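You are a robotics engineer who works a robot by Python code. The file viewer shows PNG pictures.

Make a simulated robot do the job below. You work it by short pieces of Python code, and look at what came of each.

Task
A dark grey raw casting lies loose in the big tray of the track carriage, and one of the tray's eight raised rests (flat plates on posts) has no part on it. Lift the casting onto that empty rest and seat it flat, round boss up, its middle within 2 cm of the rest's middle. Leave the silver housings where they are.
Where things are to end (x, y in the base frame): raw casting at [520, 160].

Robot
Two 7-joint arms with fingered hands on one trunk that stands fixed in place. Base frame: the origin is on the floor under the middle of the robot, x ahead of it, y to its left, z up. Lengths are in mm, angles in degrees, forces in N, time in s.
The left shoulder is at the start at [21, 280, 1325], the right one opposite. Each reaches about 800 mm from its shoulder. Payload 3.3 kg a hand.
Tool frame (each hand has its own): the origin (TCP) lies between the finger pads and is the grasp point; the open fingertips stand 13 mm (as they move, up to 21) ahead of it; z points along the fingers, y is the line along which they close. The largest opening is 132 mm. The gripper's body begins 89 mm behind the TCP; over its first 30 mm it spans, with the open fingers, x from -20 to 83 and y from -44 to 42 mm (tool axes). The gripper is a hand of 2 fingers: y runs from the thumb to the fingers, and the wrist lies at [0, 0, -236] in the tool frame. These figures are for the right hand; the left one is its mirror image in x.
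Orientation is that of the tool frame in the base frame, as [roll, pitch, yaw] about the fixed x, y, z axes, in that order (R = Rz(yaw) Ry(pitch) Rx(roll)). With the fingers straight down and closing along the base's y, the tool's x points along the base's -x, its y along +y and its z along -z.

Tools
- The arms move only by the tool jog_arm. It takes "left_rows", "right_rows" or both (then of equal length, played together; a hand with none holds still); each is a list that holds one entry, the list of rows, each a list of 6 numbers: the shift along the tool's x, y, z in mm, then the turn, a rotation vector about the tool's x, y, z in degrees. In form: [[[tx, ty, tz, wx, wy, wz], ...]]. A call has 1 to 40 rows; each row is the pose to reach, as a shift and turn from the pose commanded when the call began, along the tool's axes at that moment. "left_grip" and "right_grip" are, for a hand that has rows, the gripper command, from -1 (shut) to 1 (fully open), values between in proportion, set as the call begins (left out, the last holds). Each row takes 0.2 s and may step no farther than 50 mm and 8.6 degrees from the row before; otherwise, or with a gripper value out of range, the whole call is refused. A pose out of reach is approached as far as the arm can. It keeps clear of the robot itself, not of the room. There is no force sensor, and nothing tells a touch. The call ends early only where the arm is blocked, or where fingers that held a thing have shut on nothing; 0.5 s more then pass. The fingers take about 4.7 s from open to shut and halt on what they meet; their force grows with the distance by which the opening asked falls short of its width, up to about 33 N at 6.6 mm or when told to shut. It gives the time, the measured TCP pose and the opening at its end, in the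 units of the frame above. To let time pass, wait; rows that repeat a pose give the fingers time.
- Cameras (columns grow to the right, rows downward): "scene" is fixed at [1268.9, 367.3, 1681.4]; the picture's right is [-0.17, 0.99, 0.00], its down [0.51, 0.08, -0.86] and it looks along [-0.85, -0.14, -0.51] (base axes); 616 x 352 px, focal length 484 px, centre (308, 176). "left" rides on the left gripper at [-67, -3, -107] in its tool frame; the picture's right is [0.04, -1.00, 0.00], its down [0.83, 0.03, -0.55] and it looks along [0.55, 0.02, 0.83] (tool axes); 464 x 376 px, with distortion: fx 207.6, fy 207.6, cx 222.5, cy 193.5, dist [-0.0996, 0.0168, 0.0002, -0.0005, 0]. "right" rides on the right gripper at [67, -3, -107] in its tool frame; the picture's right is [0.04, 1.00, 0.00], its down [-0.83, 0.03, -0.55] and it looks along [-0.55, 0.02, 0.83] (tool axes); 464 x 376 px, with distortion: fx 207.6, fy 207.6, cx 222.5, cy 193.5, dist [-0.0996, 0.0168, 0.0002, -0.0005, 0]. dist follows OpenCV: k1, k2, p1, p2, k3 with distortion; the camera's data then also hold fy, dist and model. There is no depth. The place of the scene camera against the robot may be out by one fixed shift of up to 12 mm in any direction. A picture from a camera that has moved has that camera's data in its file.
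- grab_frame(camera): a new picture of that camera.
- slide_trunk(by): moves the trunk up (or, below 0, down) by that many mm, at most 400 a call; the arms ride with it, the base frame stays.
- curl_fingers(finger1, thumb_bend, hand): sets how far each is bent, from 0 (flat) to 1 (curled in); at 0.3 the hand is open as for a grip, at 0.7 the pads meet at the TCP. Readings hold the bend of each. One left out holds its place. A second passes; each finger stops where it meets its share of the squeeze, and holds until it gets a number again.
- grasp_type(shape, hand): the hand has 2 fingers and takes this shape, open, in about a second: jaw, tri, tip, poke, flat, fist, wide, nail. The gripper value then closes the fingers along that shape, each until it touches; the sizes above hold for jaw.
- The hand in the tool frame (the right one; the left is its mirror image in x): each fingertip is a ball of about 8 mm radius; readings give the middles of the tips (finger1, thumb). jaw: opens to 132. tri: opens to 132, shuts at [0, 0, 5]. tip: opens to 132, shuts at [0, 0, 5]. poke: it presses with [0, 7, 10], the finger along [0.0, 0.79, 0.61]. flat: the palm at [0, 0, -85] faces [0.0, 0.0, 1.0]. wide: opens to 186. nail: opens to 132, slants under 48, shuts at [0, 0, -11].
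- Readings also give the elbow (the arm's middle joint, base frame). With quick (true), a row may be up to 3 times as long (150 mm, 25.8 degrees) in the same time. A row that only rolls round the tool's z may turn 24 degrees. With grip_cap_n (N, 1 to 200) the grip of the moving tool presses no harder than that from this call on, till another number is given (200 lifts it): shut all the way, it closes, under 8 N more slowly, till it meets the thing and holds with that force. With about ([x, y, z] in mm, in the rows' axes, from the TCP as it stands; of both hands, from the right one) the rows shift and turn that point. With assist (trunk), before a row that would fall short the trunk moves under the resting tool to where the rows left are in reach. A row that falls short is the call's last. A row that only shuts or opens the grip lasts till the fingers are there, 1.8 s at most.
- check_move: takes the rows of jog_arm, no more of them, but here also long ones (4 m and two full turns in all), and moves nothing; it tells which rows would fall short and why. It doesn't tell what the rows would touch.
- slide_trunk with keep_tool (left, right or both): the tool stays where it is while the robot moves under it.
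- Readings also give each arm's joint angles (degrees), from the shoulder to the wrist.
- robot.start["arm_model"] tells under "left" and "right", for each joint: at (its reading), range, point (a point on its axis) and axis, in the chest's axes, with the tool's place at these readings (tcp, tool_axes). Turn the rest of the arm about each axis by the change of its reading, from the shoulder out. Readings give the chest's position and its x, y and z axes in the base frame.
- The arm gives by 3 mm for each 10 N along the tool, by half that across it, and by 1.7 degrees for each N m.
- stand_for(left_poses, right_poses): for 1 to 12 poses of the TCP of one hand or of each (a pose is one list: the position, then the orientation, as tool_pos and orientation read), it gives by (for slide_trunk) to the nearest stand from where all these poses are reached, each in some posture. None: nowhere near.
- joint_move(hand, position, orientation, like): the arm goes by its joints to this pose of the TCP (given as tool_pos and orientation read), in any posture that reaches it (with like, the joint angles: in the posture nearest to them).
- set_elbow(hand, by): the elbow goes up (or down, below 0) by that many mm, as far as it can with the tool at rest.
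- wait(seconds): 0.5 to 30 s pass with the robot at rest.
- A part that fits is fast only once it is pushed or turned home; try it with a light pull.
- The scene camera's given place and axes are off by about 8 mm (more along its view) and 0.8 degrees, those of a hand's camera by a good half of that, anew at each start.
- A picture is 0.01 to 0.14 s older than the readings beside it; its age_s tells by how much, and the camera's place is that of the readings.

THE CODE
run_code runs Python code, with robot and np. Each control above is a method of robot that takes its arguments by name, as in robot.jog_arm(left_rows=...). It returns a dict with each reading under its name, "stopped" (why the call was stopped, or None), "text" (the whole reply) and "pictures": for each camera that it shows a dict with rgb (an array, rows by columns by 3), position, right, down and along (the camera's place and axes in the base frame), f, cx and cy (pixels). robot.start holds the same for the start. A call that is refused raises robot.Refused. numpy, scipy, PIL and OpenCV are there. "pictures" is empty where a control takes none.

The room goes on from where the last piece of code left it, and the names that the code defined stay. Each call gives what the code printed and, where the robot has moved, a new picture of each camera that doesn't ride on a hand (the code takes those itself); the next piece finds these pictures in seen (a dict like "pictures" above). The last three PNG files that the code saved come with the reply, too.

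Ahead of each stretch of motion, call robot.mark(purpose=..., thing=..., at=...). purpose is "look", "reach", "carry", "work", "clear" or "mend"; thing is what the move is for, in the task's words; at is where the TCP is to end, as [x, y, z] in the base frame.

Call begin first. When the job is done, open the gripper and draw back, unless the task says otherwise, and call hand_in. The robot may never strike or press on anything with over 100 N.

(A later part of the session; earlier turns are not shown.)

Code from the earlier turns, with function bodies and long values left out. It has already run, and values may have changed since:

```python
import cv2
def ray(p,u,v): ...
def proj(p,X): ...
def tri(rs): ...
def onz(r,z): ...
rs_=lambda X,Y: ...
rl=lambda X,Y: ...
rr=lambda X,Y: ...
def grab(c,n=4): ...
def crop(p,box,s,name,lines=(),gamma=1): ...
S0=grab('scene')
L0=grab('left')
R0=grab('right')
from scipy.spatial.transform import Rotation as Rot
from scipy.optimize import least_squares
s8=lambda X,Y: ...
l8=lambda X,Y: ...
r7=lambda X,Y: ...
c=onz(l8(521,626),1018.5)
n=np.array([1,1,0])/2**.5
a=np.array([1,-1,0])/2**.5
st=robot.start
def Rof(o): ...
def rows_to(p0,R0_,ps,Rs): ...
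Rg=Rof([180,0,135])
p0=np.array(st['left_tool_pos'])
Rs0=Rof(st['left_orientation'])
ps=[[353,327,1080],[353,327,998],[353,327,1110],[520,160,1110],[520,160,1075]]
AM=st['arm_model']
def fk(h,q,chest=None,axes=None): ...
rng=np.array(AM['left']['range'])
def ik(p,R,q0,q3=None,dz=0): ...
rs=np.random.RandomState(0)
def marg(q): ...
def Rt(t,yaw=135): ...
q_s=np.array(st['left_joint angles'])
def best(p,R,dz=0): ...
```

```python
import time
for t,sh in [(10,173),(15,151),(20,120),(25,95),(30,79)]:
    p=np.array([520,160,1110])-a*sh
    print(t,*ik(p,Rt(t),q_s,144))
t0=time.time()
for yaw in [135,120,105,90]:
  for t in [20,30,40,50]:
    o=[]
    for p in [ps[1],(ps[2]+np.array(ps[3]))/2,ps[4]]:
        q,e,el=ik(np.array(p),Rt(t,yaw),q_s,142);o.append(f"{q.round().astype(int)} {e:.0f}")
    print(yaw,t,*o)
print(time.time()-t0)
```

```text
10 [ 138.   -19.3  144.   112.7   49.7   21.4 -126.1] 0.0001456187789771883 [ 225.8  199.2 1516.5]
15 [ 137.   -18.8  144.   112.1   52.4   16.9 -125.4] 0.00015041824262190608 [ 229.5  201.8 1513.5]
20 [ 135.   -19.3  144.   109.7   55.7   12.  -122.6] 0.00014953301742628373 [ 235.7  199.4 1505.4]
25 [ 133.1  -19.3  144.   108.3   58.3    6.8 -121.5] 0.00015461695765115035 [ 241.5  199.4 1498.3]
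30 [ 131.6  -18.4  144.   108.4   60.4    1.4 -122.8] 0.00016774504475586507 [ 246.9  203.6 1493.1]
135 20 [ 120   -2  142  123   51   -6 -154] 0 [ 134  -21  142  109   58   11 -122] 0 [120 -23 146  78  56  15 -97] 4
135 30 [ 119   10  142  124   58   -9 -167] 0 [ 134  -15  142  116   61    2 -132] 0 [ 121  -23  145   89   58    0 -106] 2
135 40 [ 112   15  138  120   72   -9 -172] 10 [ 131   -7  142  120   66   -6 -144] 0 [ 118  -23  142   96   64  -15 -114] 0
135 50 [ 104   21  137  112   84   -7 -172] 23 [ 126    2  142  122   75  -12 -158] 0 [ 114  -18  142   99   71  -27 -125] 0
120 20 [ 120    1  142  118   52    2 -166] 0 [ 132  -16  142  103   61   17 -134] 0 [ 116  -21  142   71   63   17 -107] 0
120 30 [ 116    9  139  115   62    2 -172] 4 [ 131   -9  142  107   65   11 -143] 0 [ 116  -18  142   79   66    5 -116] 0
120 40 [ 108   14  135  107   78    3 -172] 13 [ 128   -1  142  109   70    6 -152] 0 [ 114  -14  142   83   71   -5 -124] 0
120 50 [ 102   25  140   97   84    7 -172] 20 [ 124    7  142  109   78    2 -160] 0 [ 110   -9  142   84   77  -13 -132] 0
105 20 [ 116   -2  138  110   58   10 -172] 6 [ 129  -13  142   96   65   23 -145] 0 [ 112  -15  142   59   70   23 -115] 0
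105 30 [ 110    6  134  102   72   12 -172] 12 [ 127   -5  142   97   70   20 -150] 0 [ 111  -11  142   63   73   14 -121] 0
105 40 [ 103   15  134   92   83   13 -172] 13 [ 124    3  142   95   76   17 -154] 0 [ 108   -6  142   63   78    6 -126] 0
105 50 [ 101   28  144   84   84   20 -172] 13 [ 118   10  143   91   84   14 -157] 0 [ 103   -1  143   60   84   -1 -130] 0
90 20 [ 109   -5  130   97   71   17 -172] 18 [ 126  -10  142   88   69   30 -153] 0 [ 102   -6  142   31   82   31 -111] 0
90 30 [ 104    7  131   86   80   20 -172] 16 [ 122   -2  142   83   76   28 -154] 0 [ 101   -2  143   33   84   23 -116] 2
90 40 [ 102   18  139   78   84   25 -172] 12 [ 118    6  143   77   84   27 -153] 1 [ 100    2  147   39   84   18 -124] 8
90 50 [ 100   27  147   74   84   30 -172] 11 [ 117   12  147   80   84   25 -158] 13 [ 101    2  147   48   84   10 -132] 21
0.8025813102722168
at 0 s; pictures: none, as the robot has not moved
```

```python
print('wall top inner/outer, foot', onz(l8(760,818),1001)@n, onz(l8(760,875),1001)@n, onz(l8(760,715),966)@n, c@n)
for yaw,t in [(-80,-20),(-75,-20),(-80,-15),(-75,-25),(-80,-25)]:
    R=Rt(t,yaw);z=R.as_matrix()[:,2]
    G=np.array([352.5,327,999])
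    pp=[G-70*z,G,G+[0,0,110],[520,160,1109],[520,160,1072]]
    print(yaw,t,z.round(2).tolist(),robot.check_move(left_rows=[rows_to(p0,Rs0,pp,[R]*5)])['text'].split('\n')[0])
    q=q_s.copy();q[6]=0
    for p in pp:
        q,e,el=ik(np.array(p),R,q,141);print('    ',q,round(e,1),el)
```

```text
wall top inner/outer, foot 410.27226875410435 400.5061030431797 413.82703095943054 479.4889601278024
-80 -20 [0.06, -0.34, -0.94] every row is in reach
     [132.7   6.4 141.  112.9  47.7  24.8  -3.2] 0.0 [ 247.4  329.8 1502. ]
     [118.2   1.5 141.  110.1  54.4  12.4   0.1] 0.0 [ 287.4  305.2 1441.3]
     [139.7   1.1 141.  114.8  49.7  29.3   2.4] 0.0 [ 226.3  303.3 1530.9]
     [112.7 -12.2 141.   50.3  77.1  27.2  68.6] 0.0 [ 295.3  235.5 1414.2]
     [109.2 -13.3 141.   52.6  72.9  24.4  64.5] 0.0 [ 299.5  230.4 1397. ]
-75 -20 [0.09, -0.33, -0.94] every row is in reach
     [133.7   6.4 141.  115.4  46.6  22.3  -0.3] 0.0 [ 244.2  329.9 1506. ]
     [118.7   1.4 141.  112.   54.    9.9   3.4] 0.0 [ 286.5  304.6 1443.3]
     [140.5   0.9 141.  116.8  48.7  27.1   5.8] 0.0 [ 223.2  302.3 1534.1]
     [115.  -14.6 141.   56.8  74.   25.2  69.1] 0.0 [ 289.6  223.7 1424.3]
     [111.2 -15.4 141.   58.4  70.2  22.1  65.8] 0.0 [ 294.9  219.6 1405.9]
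-80 -15 [0.04, -0.25, -0.97] every row is in reach
     [133.   -0.3 141.  114.8  46.4  22.9   0. ] 0.0 [ 249.4  296.  1505.8]
     [119.   -3.9 141.  111.8  51.4  11.1   3. ] 0.0 [ 286.8  278.  1445.4]
     [139.8  -4.3 141.  115.9  48.1  28.4   4.6] 0.0 [ 226.4  275.7 1532.1]
     [112.2 -13.6 141.   46.3  76.8  32.1  72.9] 0.0 [ 295.1  228.9 1411.3]
     [109.1 -15.  141.   49.9  71.7  29.1  67.9] 0.0 [ 298.   221.7 1396.1]
-75 -25 [0.11, -0.41, -0.91] every row is in reach
     [133.3  13.1 141.  113.4  47.9  24.1  -3.5] 0.0 [ 239.6  363.  1499.3]
     [117.6   6.6 141.  110.2  57.2  11.    0.6] 0.0 [ 285.6  330.9 1436.7]
     [140.4   6.4 141.  116.   50.2  27.8   3.3] 0.0 [ 221.5  329.9 1530.9]
     [115.  -13.  141.   60.   75.   20.5  65.3] 0.0 [ 290.9  231.8 1425.1]
     [110.9 -13.5 141.   60.8  71.7  17.4  62.3] 0.0 [ 296.9  229.  1405.3]
-80 -25 [0.07, -0.42, -0.91] every row is in reach
     [131.9  12.8 141.  110.2  49.6  27.   -5.6] 0.0 [ 244.3  361.6 1494. ]
     [117.    6.6 141.  107.7  57.8  14.   -2.1] 0.0 [ 286.8  330.9 1433.9]
     [139.2   6.4 141.  113.5  51.6  30.4   0.6] 0.0 [ 225.7  330.2 1526.7]
     [112.5 -10.4 141.   52.7  78.2  22.8  65.3] 0.0 [ 296.8  244.7 1413.7]
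     [108.7 -11.1 141.   54.1  74.6  20.1  61.7] 0.0 [ 301.7  241.2 1394.9]
at 0 s; pictures: scene
```

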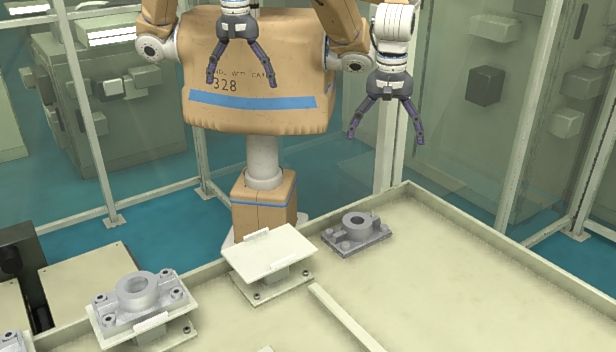

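```python
RG=Rt(-17,-80);zG=RG.as_matrix()[:,2];G=np.array([352.3,327,999.])
def ease(N,ramp=3):
    v=np.minimum(np.minimum(np.arange(1,N+1),np.arange(N,0,-1))/ramp,1.);return np.cumsum(v)/v.sum()
def seg(pa,Ra,pb,Rb,N,ramp=3):
    w=(Ra.inv()*Rb).as_rotvec();s=ease(N,ramp)
    return [np.array(pa)+(np.array(pb)-pa)*u for u in s],[Ra*Rot.from_rotvec(w*u) for u in s]
pre=G-65*zG
pp,RR=seg(p0,Rs0,pre,RG,15)
ex=[G,G+[0,0,55],G+[0,0,110],[408,271,1109],[464,216,1109],[520,160,1109],[522,156,1072]]
ck=robot.check_move(left_rows=[rows_to(p0,Rs0,pp+ex,RR+[RG]*len(ex))])['text'];print(ck)
if ck.startswith('every row'):
    robot.mark(purpose='reach',thing='raw casting',at=G.tolist())
    r=robot.jog_arm(left_rows=[rows_to(p0,Rs0,pp,RR)],left_grip=0.5);print(r['text'])
    cur,Rcur=pre.copy(),RG
    L1=grab('left');S1=grab('scene')
    circ=lambda c,r:[np.array(c)+[r*np.cos(t),r*np.sin(t),0] for t in np.linspace(0,2*np.pi,48)]
    crop(L1,(0,0,464,376),3,'left.png',[circ([351.5,326.6,1018.5],35)])
```

```text
every row is in reach
left fingertips at the last pose, as now bent (base frame): [[449.0, 141.0, 1069.0], [596.0, 167.0, 1069.0]]
clock: 4.2
left_tool_pos: [349.3, 345.4, 1064.2]
left_orientation: [-179.8, -16.9, -80.0]
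left_width: 97.8
left_shape: jaw
left_bend: [0.4, 0.41]
left_fingertips: [[0.0, 56.8, 5.2], [0.1, -58.5, 4.8]]
left_joint angles: [124.8, -6.1, 128.6, 114.5, 63.8, 18.6, 2.0]
left_elbow: [271.2, 270.9, 1476.1]
right_tool_pos: [281.8, 42.9, 1319.1]
right_orientation: [-179.9, -0.1, -179.9]
right_width: 131.7
right_shape: jaw
right_bend: [0.3, 0.3]
right_fingertips: [[0.3, 75.0, 5.6], [0.4, -74.2, 5.6]]
right_joint angles: [165.5, -18.5, -133.1, 77.7, 6.9, 78.7, 146.3]
right_elbow: [105.7, -166.9, 1582.7]
left joints allow a turn about the tool's z of: [170.0, -170.0]
trunk travel left (down, up): [-606.0, 155.0]
chest position: [4.3, 1.6, 1324.0]
chest axes: [[1.0, 0.0, -0.0074], [0.0, 1.0, -0.0015], [0.0074, 0.0015, 1.0]]
at 4 s; pictures: scene, left.png
```

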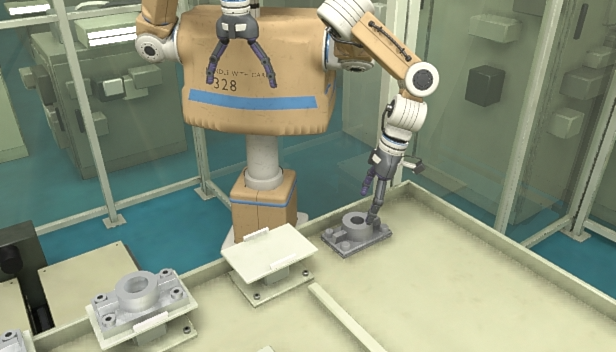

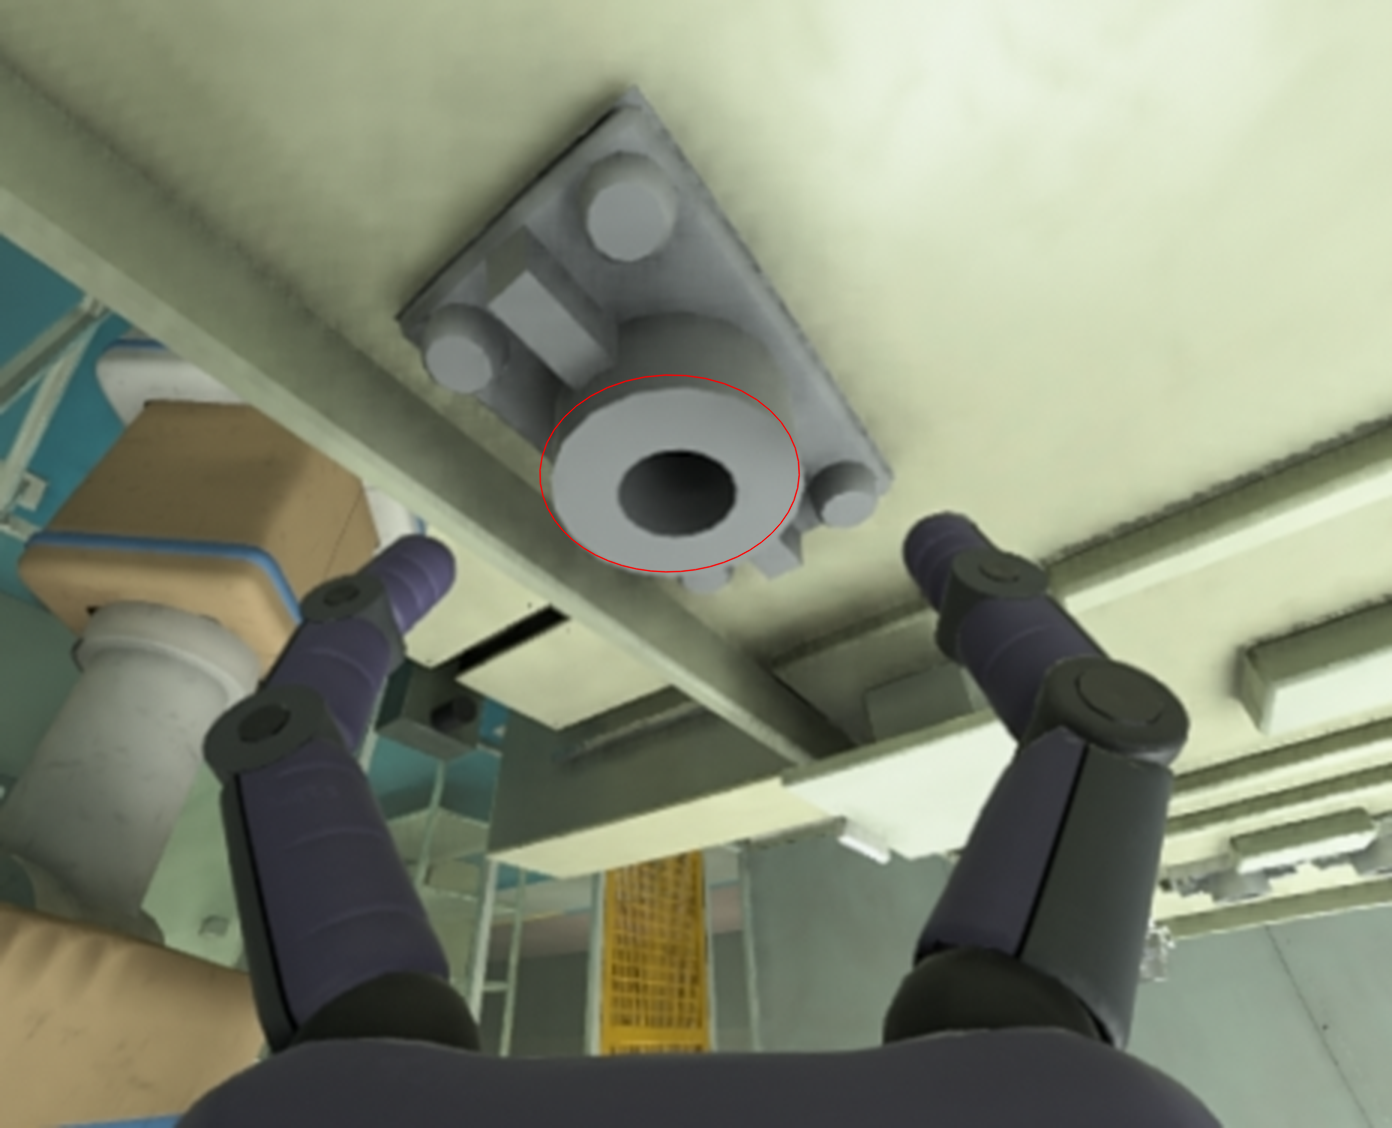

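```python
r1=r
def tipsW(r,h='left'):
    return np.array(r[h+'_tool_pos'])+Rof(r[h+'_orientation']).apply(np.array(r[h+'_fingertips']))
def ballc(p,X,rad=8):
    d=X-p['position'];d/=np.linalg.norm(d);u=np.cross(d,[0,0,1.]);u/=np.linalg.norm(u);v=np.cross(d,u)
    return [X+rad*(u*np.cos(t)+v*np.sin(t)) for t in np.linspace(0,2*np.pi,32)]
crop(L1,(105,20,355,225),6,'left.png',[ballc(L1,X) for X in tipsW(r1)],gamma=0.8)
crop(S1,(310,150,430,265),9,'s.png',[ballc(S1,X) for X in tipsW(r1)])
R1=grab('right')
crop(R1,(290,70,464,220),7,'right.png',[ballc(R1,X) for X in tipsW(r1)])
print(L1['position'],Rof(r1['left_orientation']).inv().apply(L1['position']-r1['left_tool_pos']),Rs0.inv().apply(L0['position']-p0))
for i in range(3):
    g=robot.grab_frame(camera='left');print(g.get('left_tool_pos'),g['pictures']['left']['position'])
print(fk('left',r1['left_joint angles'],r1['chest position'],r1['chest axes'])[0],pre)
```

```text
[ 334.   439.4 1145.7] [ -67.4   -1.6 -105.7] [ -67.2   -1.8 -106. ]
None [ 334.   439.4 1145.7]
None [ 334.   439.4 1145.7]
None [ 334.   439.4 1145.7]
[ 345.1  343.  1064.3] [ 349.   345.7 1061.2]
at 4 s; pictures: left.png, s.png, right.png
```

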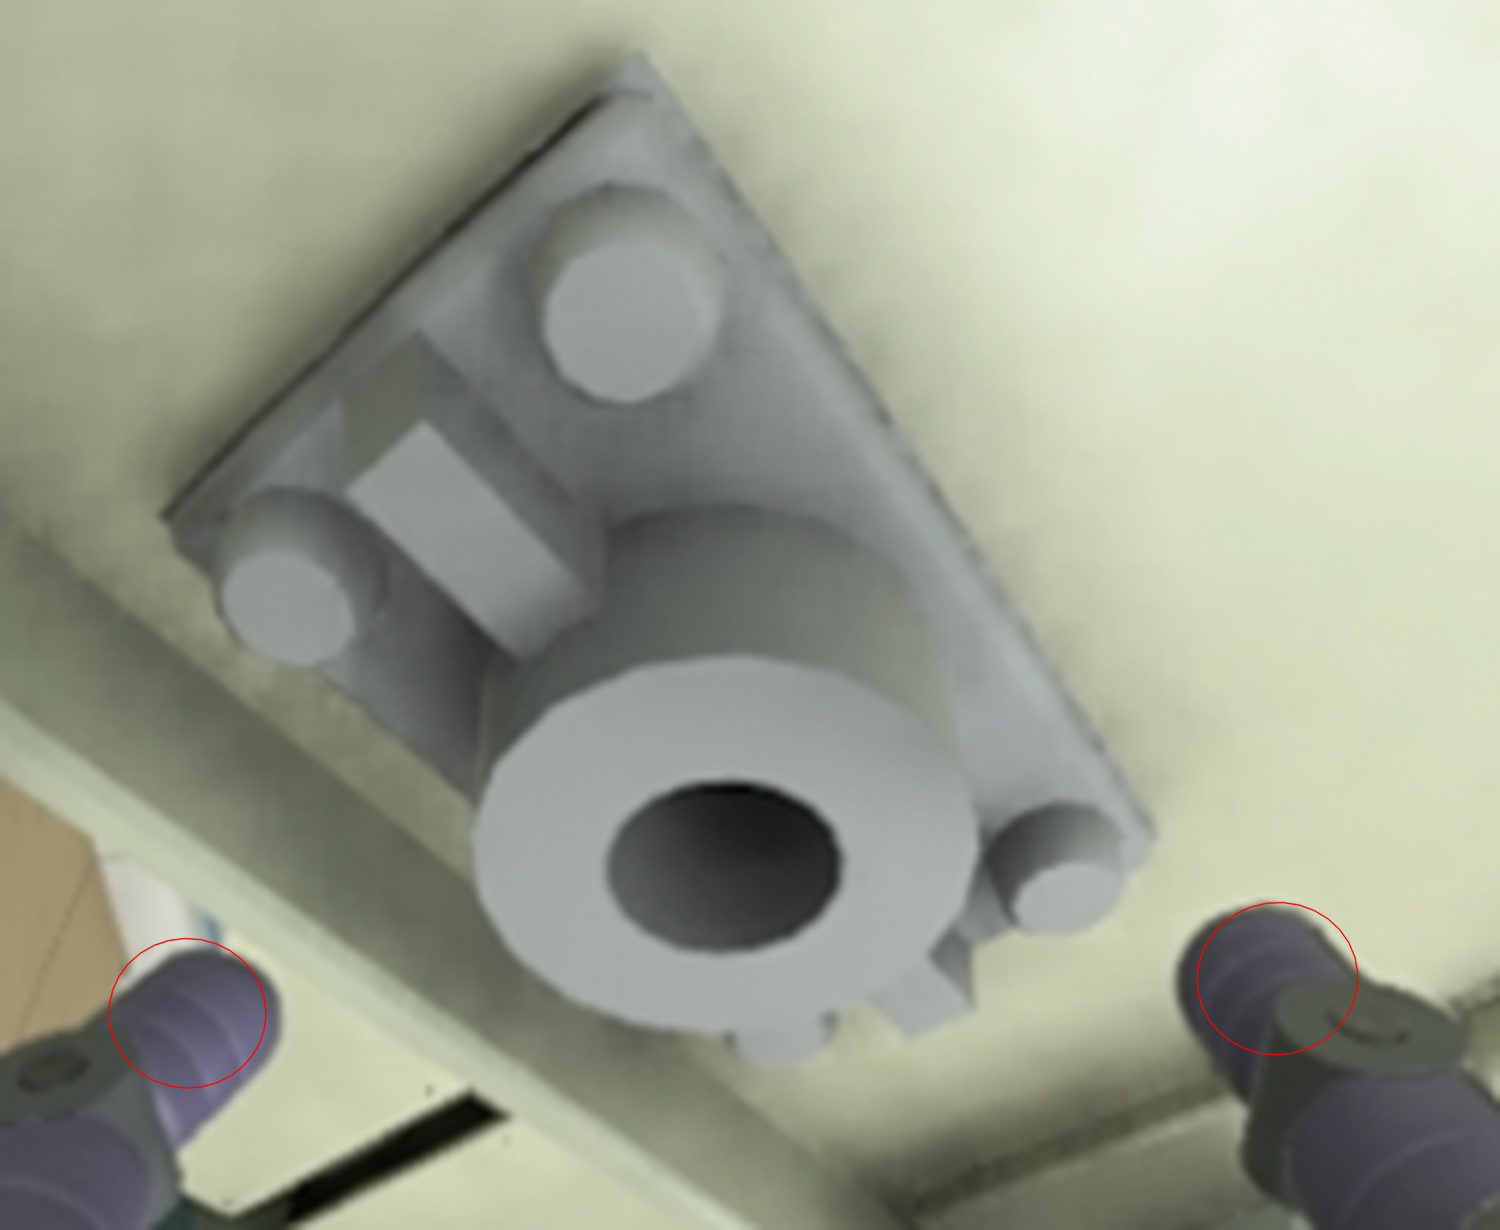

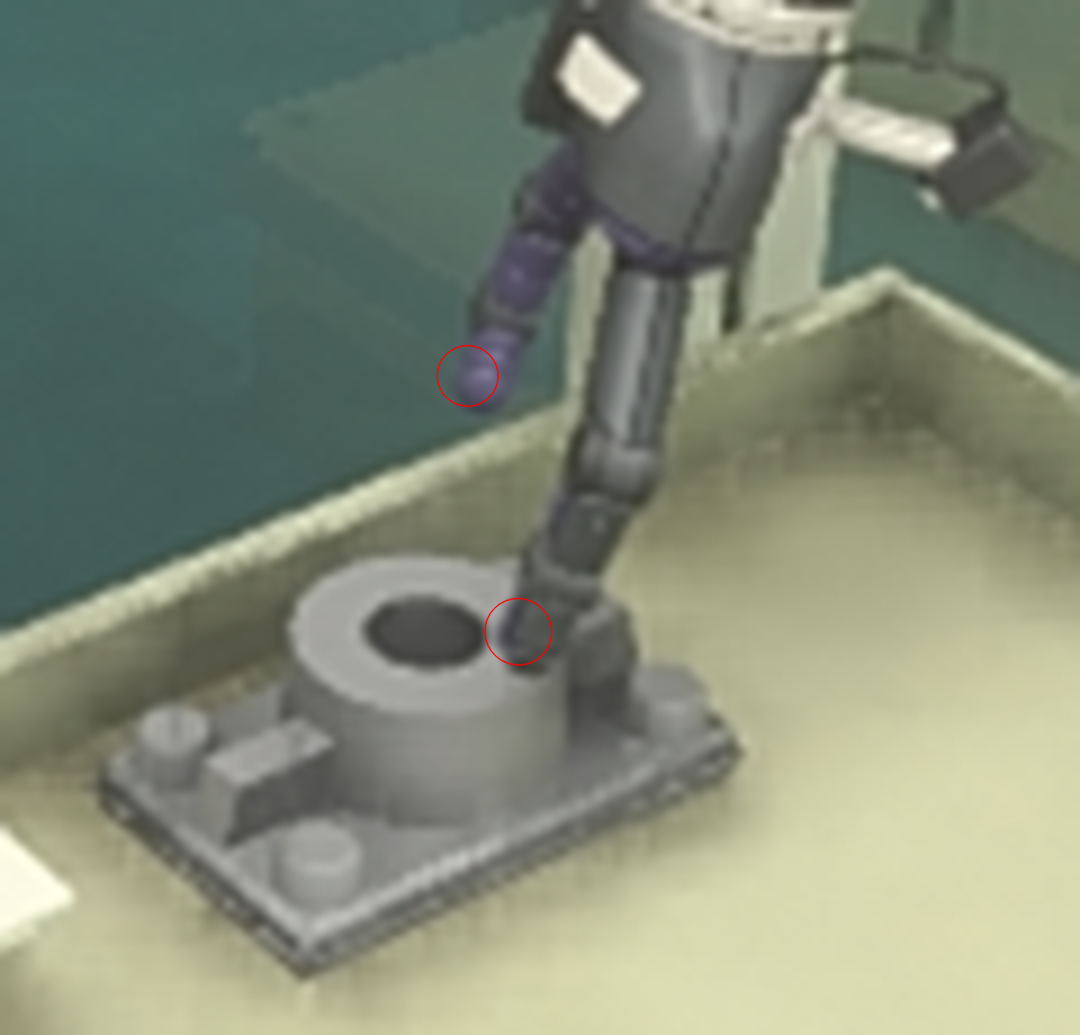

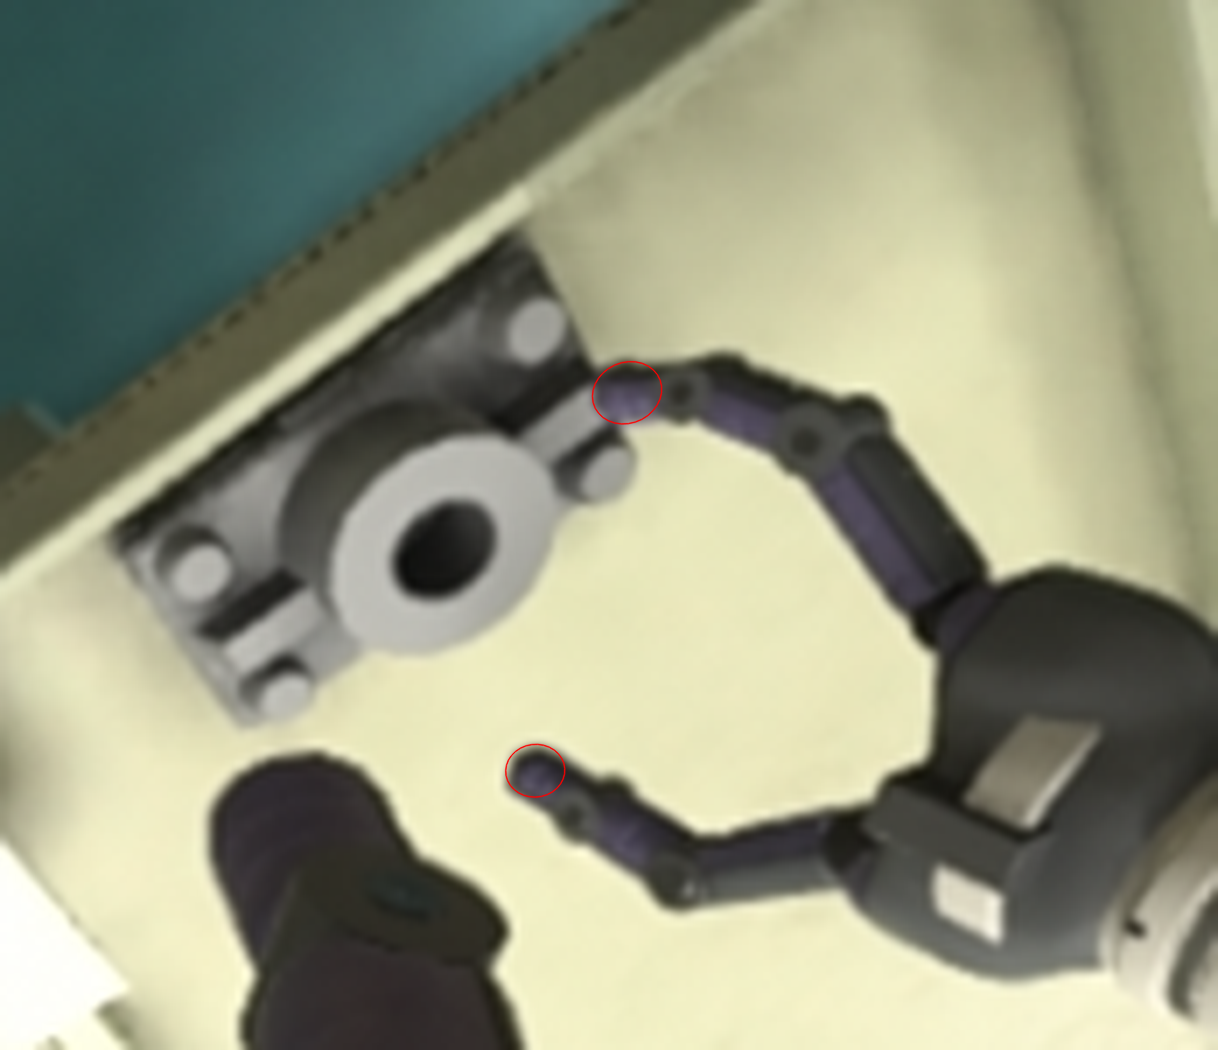

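```python
def adj(p,e):
    B=np.stack([p['right'],p['down'],p['along']],1);q=dict(p)
    q['position']=p['position']+B@e[:3];B2=B@Rot.from_rotvec(e[3:6],degrees=True).as_matrix()
    q['right'],q['down'],q['along']=B2.T;return q
def px(box,s,hand=True): return lambda X,Y:(box[0]+X/s-(.5 if hand else 0),box[1]+Y/s-(.5 if hand else 0))
obs=[] # cam, picture, name, uv, sigma px
def add(cam,p,f,d,sig=.4):
    for k,v in d.items():
        for w in (v if isinstance(v,list) else [v]): obs.append((cam,p,k,np.array(f(*w)),sig))
add('l',L0,px((190,30),8),dict(pA=(620,252),pB=(825,487),pD=(403,902),pC=(198,714),rim=[(335,630),(708,610),(530,428),(505,812)],bore=[(434,630),(608,622),(525,536),(517,715)]))
add('l',L1,px((105,20),6),dict(pA=(1066,898),pD=(288,608),pC=(625,323),rim=[(474,850),(978,840),(730,656),(720,1033)],bore=[(607,867),(843,862),(728,780),(722,954)]))
add('l',L0,px((0,0),3),dict(r1=(1117,166)),.7)
add('l',L1,px((0,0),3),dict(r1=(783,786),r4=(908,860)),1.)
add('s',S0,px((215,200),8,False),dict(boss=(1138,161),pA=(1044,352),pB=(914,246),pC=(1355,210),r1=(587,183),r2=(827,396),r3=(258,662),r4=(46,412)),.5)
add('r',R0,px((210,90),7),dict(boss=(1003,407),pA=(841,553),pB=(758,432),pC=(1165,331),pD=(1094,186),r1=(500,631),r2=(690,847),r3=(298,1085),r4=(100,910)),.5)
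T1=tipsW(r1);known={'t1a':T1[0],'t1b':T1[1]}
add('s',S1,px((310,150),9,False),dict(t1a=(480,381),t1b=(531,639)),.6)
add('r',R1,px((290,70),7),dict(t1a=(628,394),t1b=(539,773)),.6)
add('l',L1,px((105,20),6),dict(t1a=(203,1022),t1b=(1259,980)),2.5)
def model(x):
    cx,cy,zt,th,pa,pn,pz,R,Rb=x[18:27];rx,ry,rz,rth,ra,rn=x[27:33]
    def fr(t): t=np.radians(t);return np.array([np.cos(t),np.sin(t),0]),np.array([-np.sin(t),np.cos(t),0])
    A,N=fr(th);C=np.array([cx,cy,zt]);Z=np.array([0,0,1.])
    M=dict(known,boss=C,pA=C+pa*A+pn*N-pz*Z,pB=C+pa*A-pn*N-pz*Z,pC=C-pa*A+pn*N-pz*Z,pD=C-pa*A-pn*N-pz*Z)
    A,N=fr(rth);Q=np.array([rx,ry,rz])
    M.update(r1=Q-ra*A-rn*N,r2=Q-ra*A+rn*N,r3=Q+ra*A+rn*N,r4=Q+ra*A-rn*N)
    return M,R,Rb
def res(x):
    E=dict(l=x[:6],r=x[6:12],s=x[12:18]);M,R,Rb=model(x);e=[]
    for cam,p,k,uv,sig in obs:
        q=adj(p,E[cam])
        if k in('rim','bore'):
            X=onz(ray(q,*uv),M['boss'][2]);e.append((np.linalg.norm(X-M['boss'])-(R if k=='rim' else Rb))*207/np.linalg.norm(X-q['position'])/sig)
        else: e+=list((proj(q,M[k])[0]-uv)/sig)
    return np.r_[e,x[:18]/np.array([3,3,3,.35,.35,.35]*2+[7,7,10,.6,.6,.6])]
x0=np.r_[np.zeros(18),352,327,1018,-45,58,30,25,35,16,522,160,1044,-45,83,56]
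sol=least_squares(res,x0);X=sol.x;sd=np.sqrt(np.diag(np.linalg.inv(sol.jac.T@sol.jac)))
np.set_printoptions(precision=2)
print(X[:18].reshape(3,6));print(X[18:27],sd[18:27]);print(X[27:],sd[27:]);print(np.sqrt(np.mean(sol.fun**2)),np.abs(sol.fun).max())
a0,a1,as_=adj(L0,X[:6]),adj(L1,X[:6]),adj(S1,X[12:18])
f1=px((105,20),6);fs=px((310,150),9,False)
C=X[18:21]
o,d=ray(a1,*f1(735,503))
for z in range(974,990,2): print(z,np.linalg.norm((onz((o,d),z)-C)[:2]).round(1),end='; ')
print('\ncorner C bottom',tri([ray(a1,*f1(640,48)),ray(as_,*fs(738,768))]))
print('rib foot',onz(ray(a1,*f1(420,330)),979),'rib top',tri([ray(a1,*f1(425,422)),ray(a0,*px((190,30),8)(260,828))]))
```

```text
[[-0.49 -0.74 -5.21 -0.05  0.07  0.17]
 [ 1.49 -0.35  1.76  0.1  -0.04 -0.04]
 [-0.64 -0.98 -8.32  0.03 -0.22  0.07]]
[ 353.76  325.77 1018.82  -45.01   58.96   30.13   23.95   35.23   16.53] [0.39 0.44 0.82 0.29 0.31 0.22 0.41 0.24 0.17]
[ 523.42  157.4  1043.71  -45.16   83.23   56.68] [1.23 1.09 1.07 0.34 0.59 0.57]
0.4938075967705307 1.7381171796346937
974 32.2; 976 33.2; 978 34.2; 980 35.2; 982 36.2; 984 37.2; 986 38.2; 988 39.2; 
corner C bottom (array([332.17, 410.59, 968.12]), [0.9, 0.9])
rib foot [307.35 379.12 979.  ] rib top (array([ 311.1 ,  377.15, 1001.43]), [0.0, 0.0])
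at 4 s; pictures: none, as the robot has not moved
```

```python
ball=np.array([353.6,325.8,1000.]);G=ball-5*zG
pm=np.array(r1['left_tool_pos'])
pp,RR=seg(pm,RG,G,RG,6,2)
robot.mark(purpose='reach',thing='raw casting',at=G.round(1).tolist())
r=robot.jog_arm(left_rows=[rows_to(pm,RG,pp,RR)]);print(r['left_tool_pos'],r['left_orientation'],r['stopped'],G)
r2a=r
if r['stopped'] is None and np.linalg.norm(np.array(r['left_tool_pos'])-G)<2.5:
    L2a=grab('left')
    r=robot.jog_arm(left_rows=[[[0]*6]],left_grip=-1);print(r['text'])
r2=r;L2=grab('left');S2=grab('scene')
crop(L2,(0,0,464,376),3,'left.png');crop(S2,(310,150,430,265),8,'s.png')
```

```text
[354.1, 326.1, 1003.8] [-180.0, -16.9, -80.0] None [ 353.35  327.24 1004.78]
clock: 7.7
left_tool_pos: [353.7, 327.0, 1003.8]
left_orientation: [-180.0, -16.9, -80.1]
left_width: 64.6
left_shape: jaw
left_bend: [0.5, 0.5]
left_fingertips: [[0.1, 40.4, 4.8], [-0.2, -41.1, 4.0]]
left_joint angles: [113.8, -8.2, 131.3, 111.2, 64.5, 8.4, 4.6]
left_elbow: [293.3, 260.1, 1426.2]
right_tool_pos: [281.9, 43.0, 1319.1]
right_orientation: [-179.9, -0.1, -179.9]
right_width: 131.7
right_shape: jaw
right_bend: [0.3, 0.3]
right_fingertips: [[0.3, 75.0, 5.6], [0.4, -74.2, 5.6]]
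right_joint angles: [165.5, -18.6, -133.2, 77.7, 6.9, 78.7, 146.3]
right_elbow: [105.7, -166.9, 1582.7]
left joints allow a turn about the tool's z of: [180.0, -170.0]
trunk travel left (down, up): [-606.0, 155.0]
chest position: [5.6, 2.1, 1325.5]
chest axes: [[1.0, 0.0, -0.0072], [0.0, 1.0, -0.0014], [0.0072, 0.0014, 1.0]]
at 8 s; pictures: scene, left.png, s.png
```

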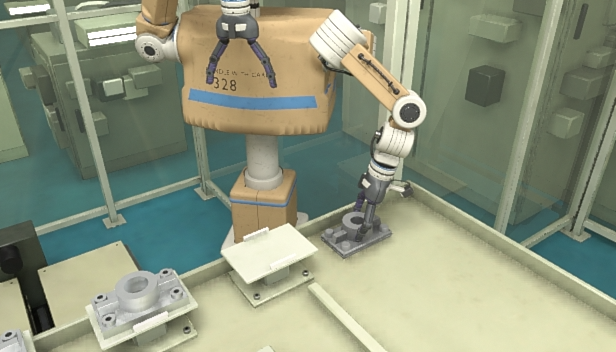

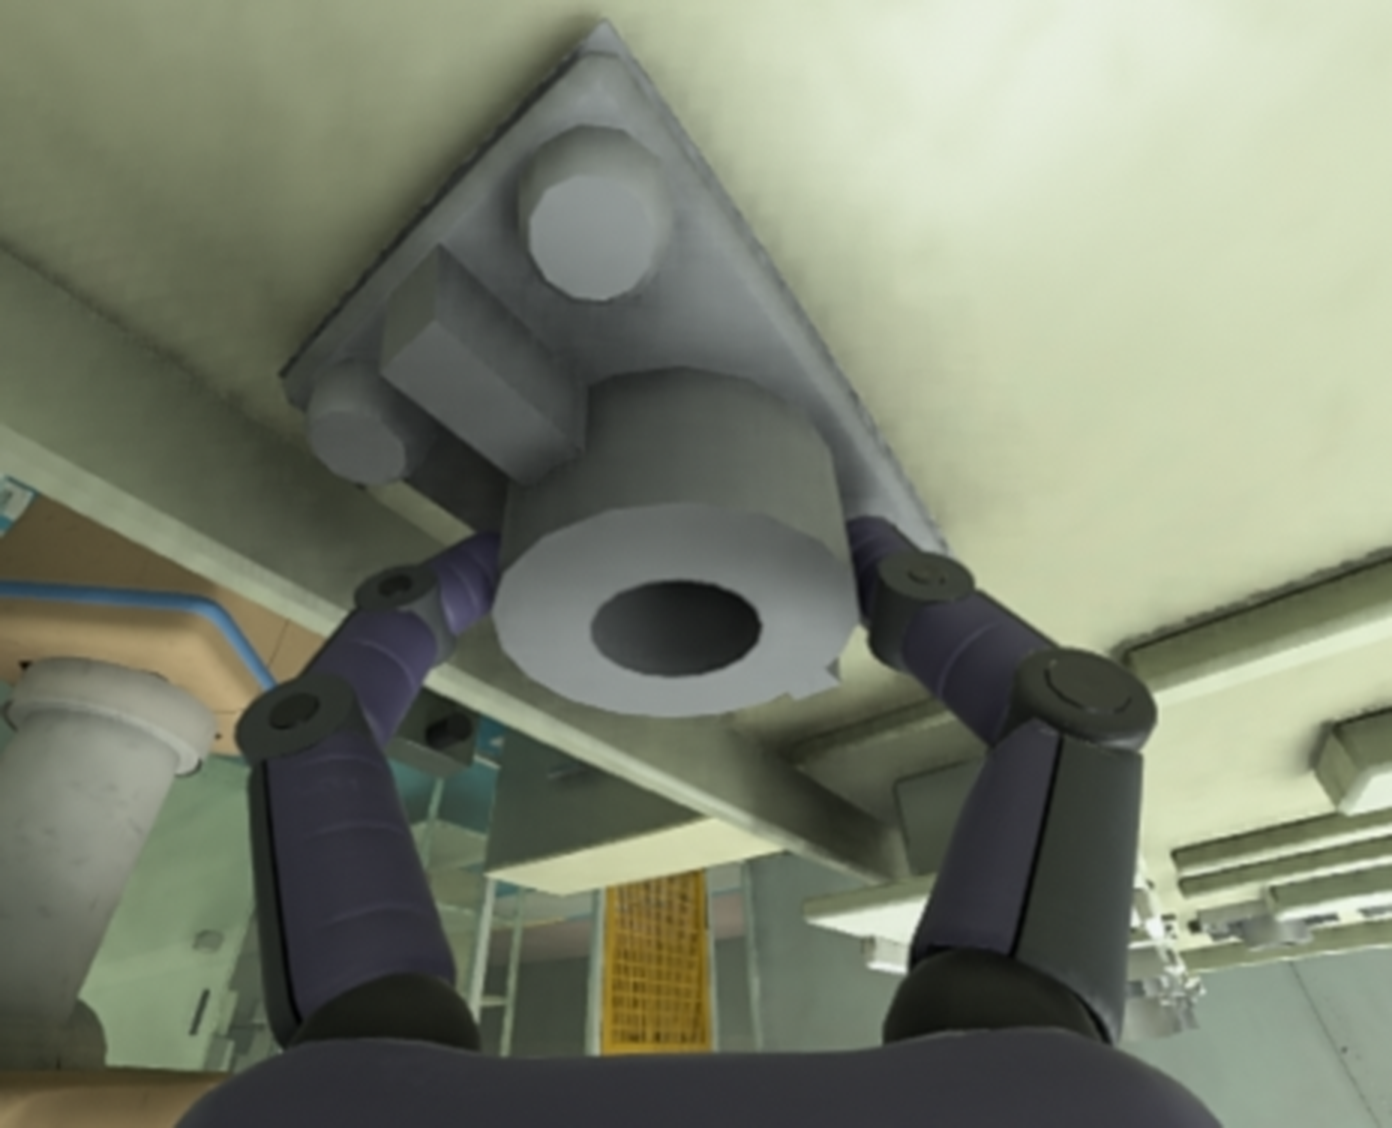

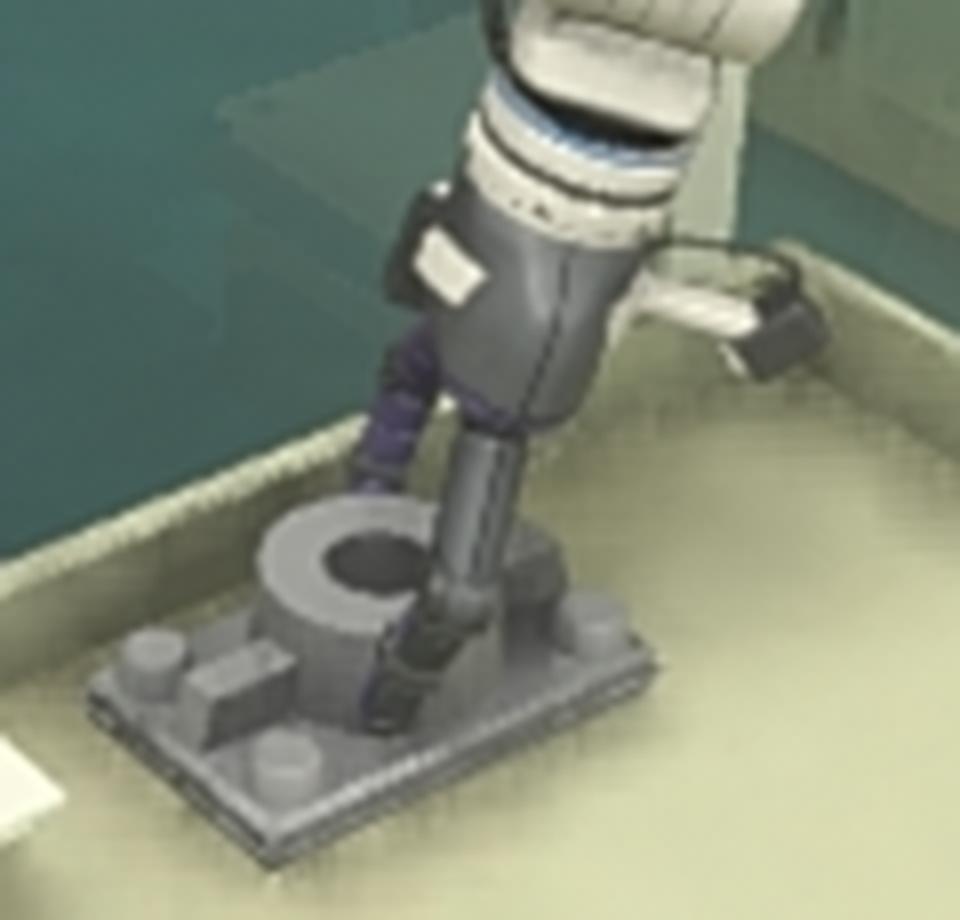

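```python
def track(pa,pb,pts):
    g=lambda p:cv2.resize(cv2.cvtColor(p['rgb'],cv2.COLOR_RGB2GRAY),None,fx=3,fy=3,interpolation=cv2.INTER_CUBIC).astype(np.float32)
    A,B=g(pa),g(pb);out=[]
    for (x,y,w,h) in pts:
        m=40;y0=max(y-h-m,0);x0=max(x-w-m,0)
        s=cv2.matchTemplate(B[y0:y+h+m,x0:x+w+m],A[y-h:y+h,x-w:x+w],cv2.TM_CCOEFF_NORMED)
        _,v,_,l=cv2.minMaxLoc(s);out.append((l[0]+x0-(x-w),l[1]+y0-(y-h),round(v,2)))
    return out
F=[(676,628,100,60),(592,237,75,70),(440,340,50,50)]
tk=track(L2,L2a,F);print('before/after shut',tk)
if max(abs(v) for t in tk for v in t[:2])<15:
    robot.mark(purpose='carry',thing='raw casting',at=[522,160,1080])
    r=robot.jog_arm(left_rows=[rows_to(G,RG,[G+[0,0,h] for h in (3,8,16,26,35,40)],[RG]*6)]);r3=r
    print(r['left_tool_pos'],r['left_orientation'],r['left_width'],r['left_fingertips'],r['stopped'])
    L3=grab('left');S3=grab('scene');print('in hand',track(L2,L3,F))
    crop(L3,(0,0,464,376),3,'left.png');crop(S3,(310,150,430,265),8,'s.png')
```

```text
before/after shut [(-6, -6, 1.0), (-5, -3, 1.0), (-3, -4, 0.99)]
[353.8, 328.2, 1043.0] [-179.9, -16.9, -80.0] 64.4 [[0.1, 40.4, 4.8], [-0.2, -41.1, 4.0]] None
in hand [(0, -3, 1.0), (0, -2, 1.0), (1, -2, 0.97)]
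at 9 s; pictures: scene, left.png, s.png
```

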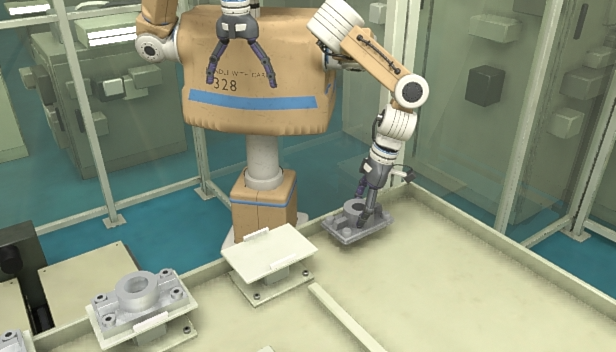

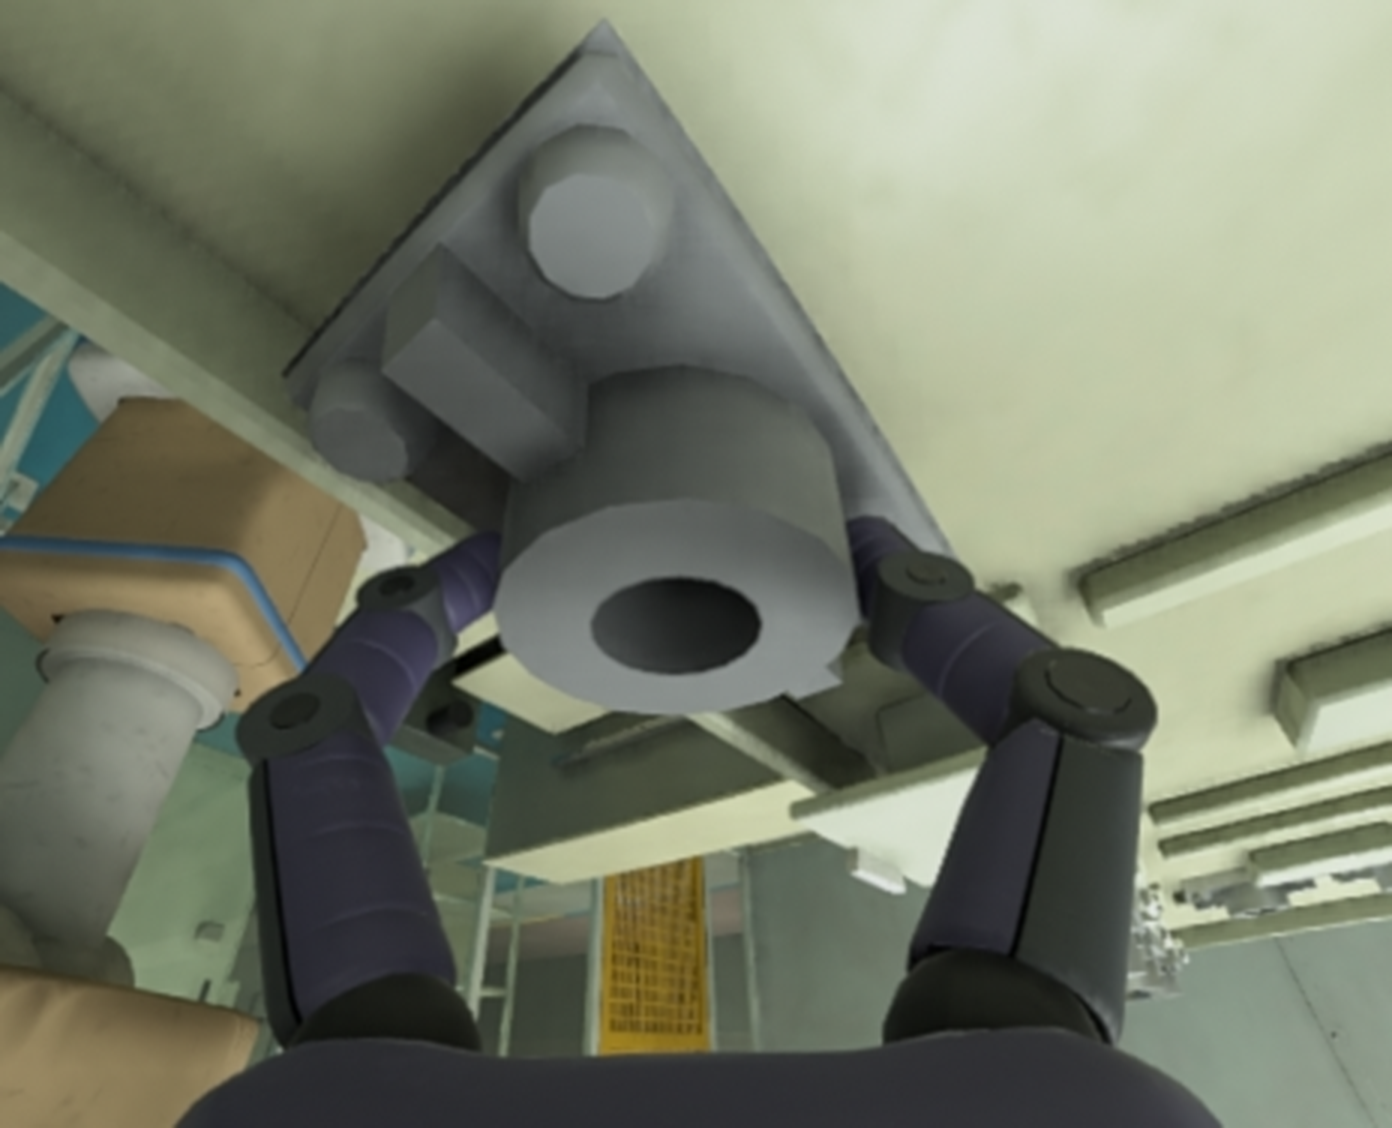

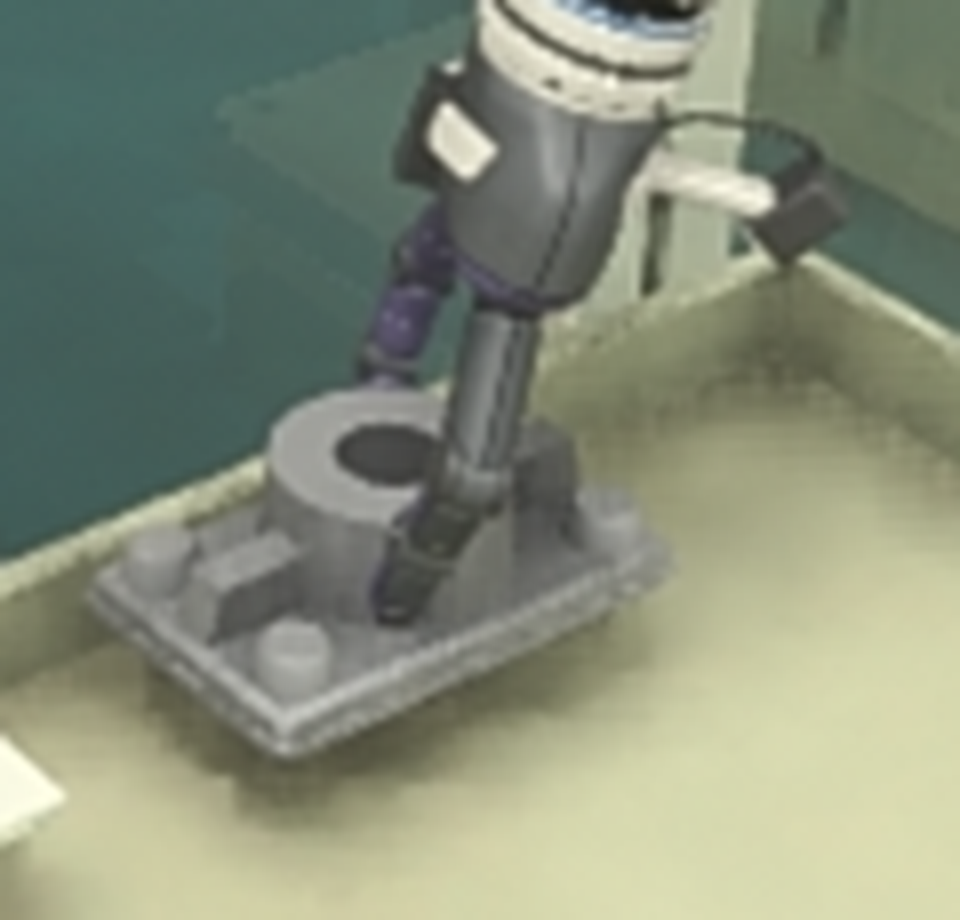

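```python
from scipy.interpolate import PchipInterpolator
D=np.array([168.7,-168.3,0]);Ld=np.linalg.norm(D)
way=np.array([[0,40],[4,70],[20,98],[55,112],[120,115],[200,111],[Ld,100]])
s=np.r_[0,np.cumsum(np.linalg.norm(np.diff(way,axis=0),axis=1))]
w=PchipInterpolator(s,way)(ease(16,4)*s[-1])
cur=G+[0,0,40];pp=[G+D/Ld*u+[0,0,h] for u,h in w]
rows=[rows_to(cur,RG,pp,[RG]*len(pp))]
ck=robot.check_move(left_rows=[rows_to(cur,RG,pp+[G+D+[0,0,72]],[RG]*(len(pp)+1))])['text'];print(ck)
if ck.startswith('every row'):
    robot.mark(purpose='carry',thing='raw casting',at=(G+D+[0,0,76]).round(1).tolist())
    r=robot.jog_arm(left_rows=rows);r4=r;cur=pp[-1];print(cur,r['text'])
    L4=grab('left');S4=grab('scene');R4=grab('right');print('in hand',track(L2,L4,F))
    crop(L4,(0,0,464,376),3,'left.png');crop(S4,(210,185,330,300),9,'s.png',gamma=1.4);crop(R4,(210,160,330,270),9,'right.png',gamma=1.4)
```

```text
every row is in reach
left fingertips at the last pose, as now bent (base frame): [[481.0, 150.0, 1071.0], [562.0, 164.0, 1072.0]]
[ 522.05  158.94 1104.78] clock: 10.9
left_tool_pos: [400.5, 282.3, 1116.1]
left_orientation: [179.9, -16.8, -79.9]
left_width: 58.7
left_shape: jaw
left_bend: [0.72, 0.65]
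left_fingertips: [[-0.3, 4.6, 1.2], [-0.4, -15.1, 1.7]]
left_joint angles: [128.9, -15.7, 130.7, 104.0, 71.4, 23.6, 23.7]
left_elbow: [255.2, 219.8, 1489.8]
right_tool_pos: [281.1, 43.1, 1317.5]
right_orientation: [-179.9, -0.1, -179.9]
right_width: 131.7
right_shape: jaw
right_bend: [0.3, 0.3]
right_fingertips: [[0.3, 75.0, 5.6], [0.4, -74.2, 5.6]]
right_joint angles: [165.4, -18.7, -133.1, 77.6, 6.8, 78.7, 146.3]
right_elbow: [106.9, -169.1, 1584.5]
left joints allow a turn about the tool's z of: [100.0, -150.0]
trunk travel left (down, up): [-607.0, 154.0]
chest position: [5.4, 1.5, 1325.1]
chest axes: [[1.0, 0.0001, -0.0081], [-0.0001, 1.0, -0.0011], [0.0081, 0.0011, 1.0]]
stopped in row 7 (left hand): the held thing left the tool; the commanded pose is now the measured one
in hand [(-40, -40, 0.14), (-40, -40, 0.45), (-27, 11, 0.56)]
at 11 s; pictures: scene, left.png, s.png, right.png
```

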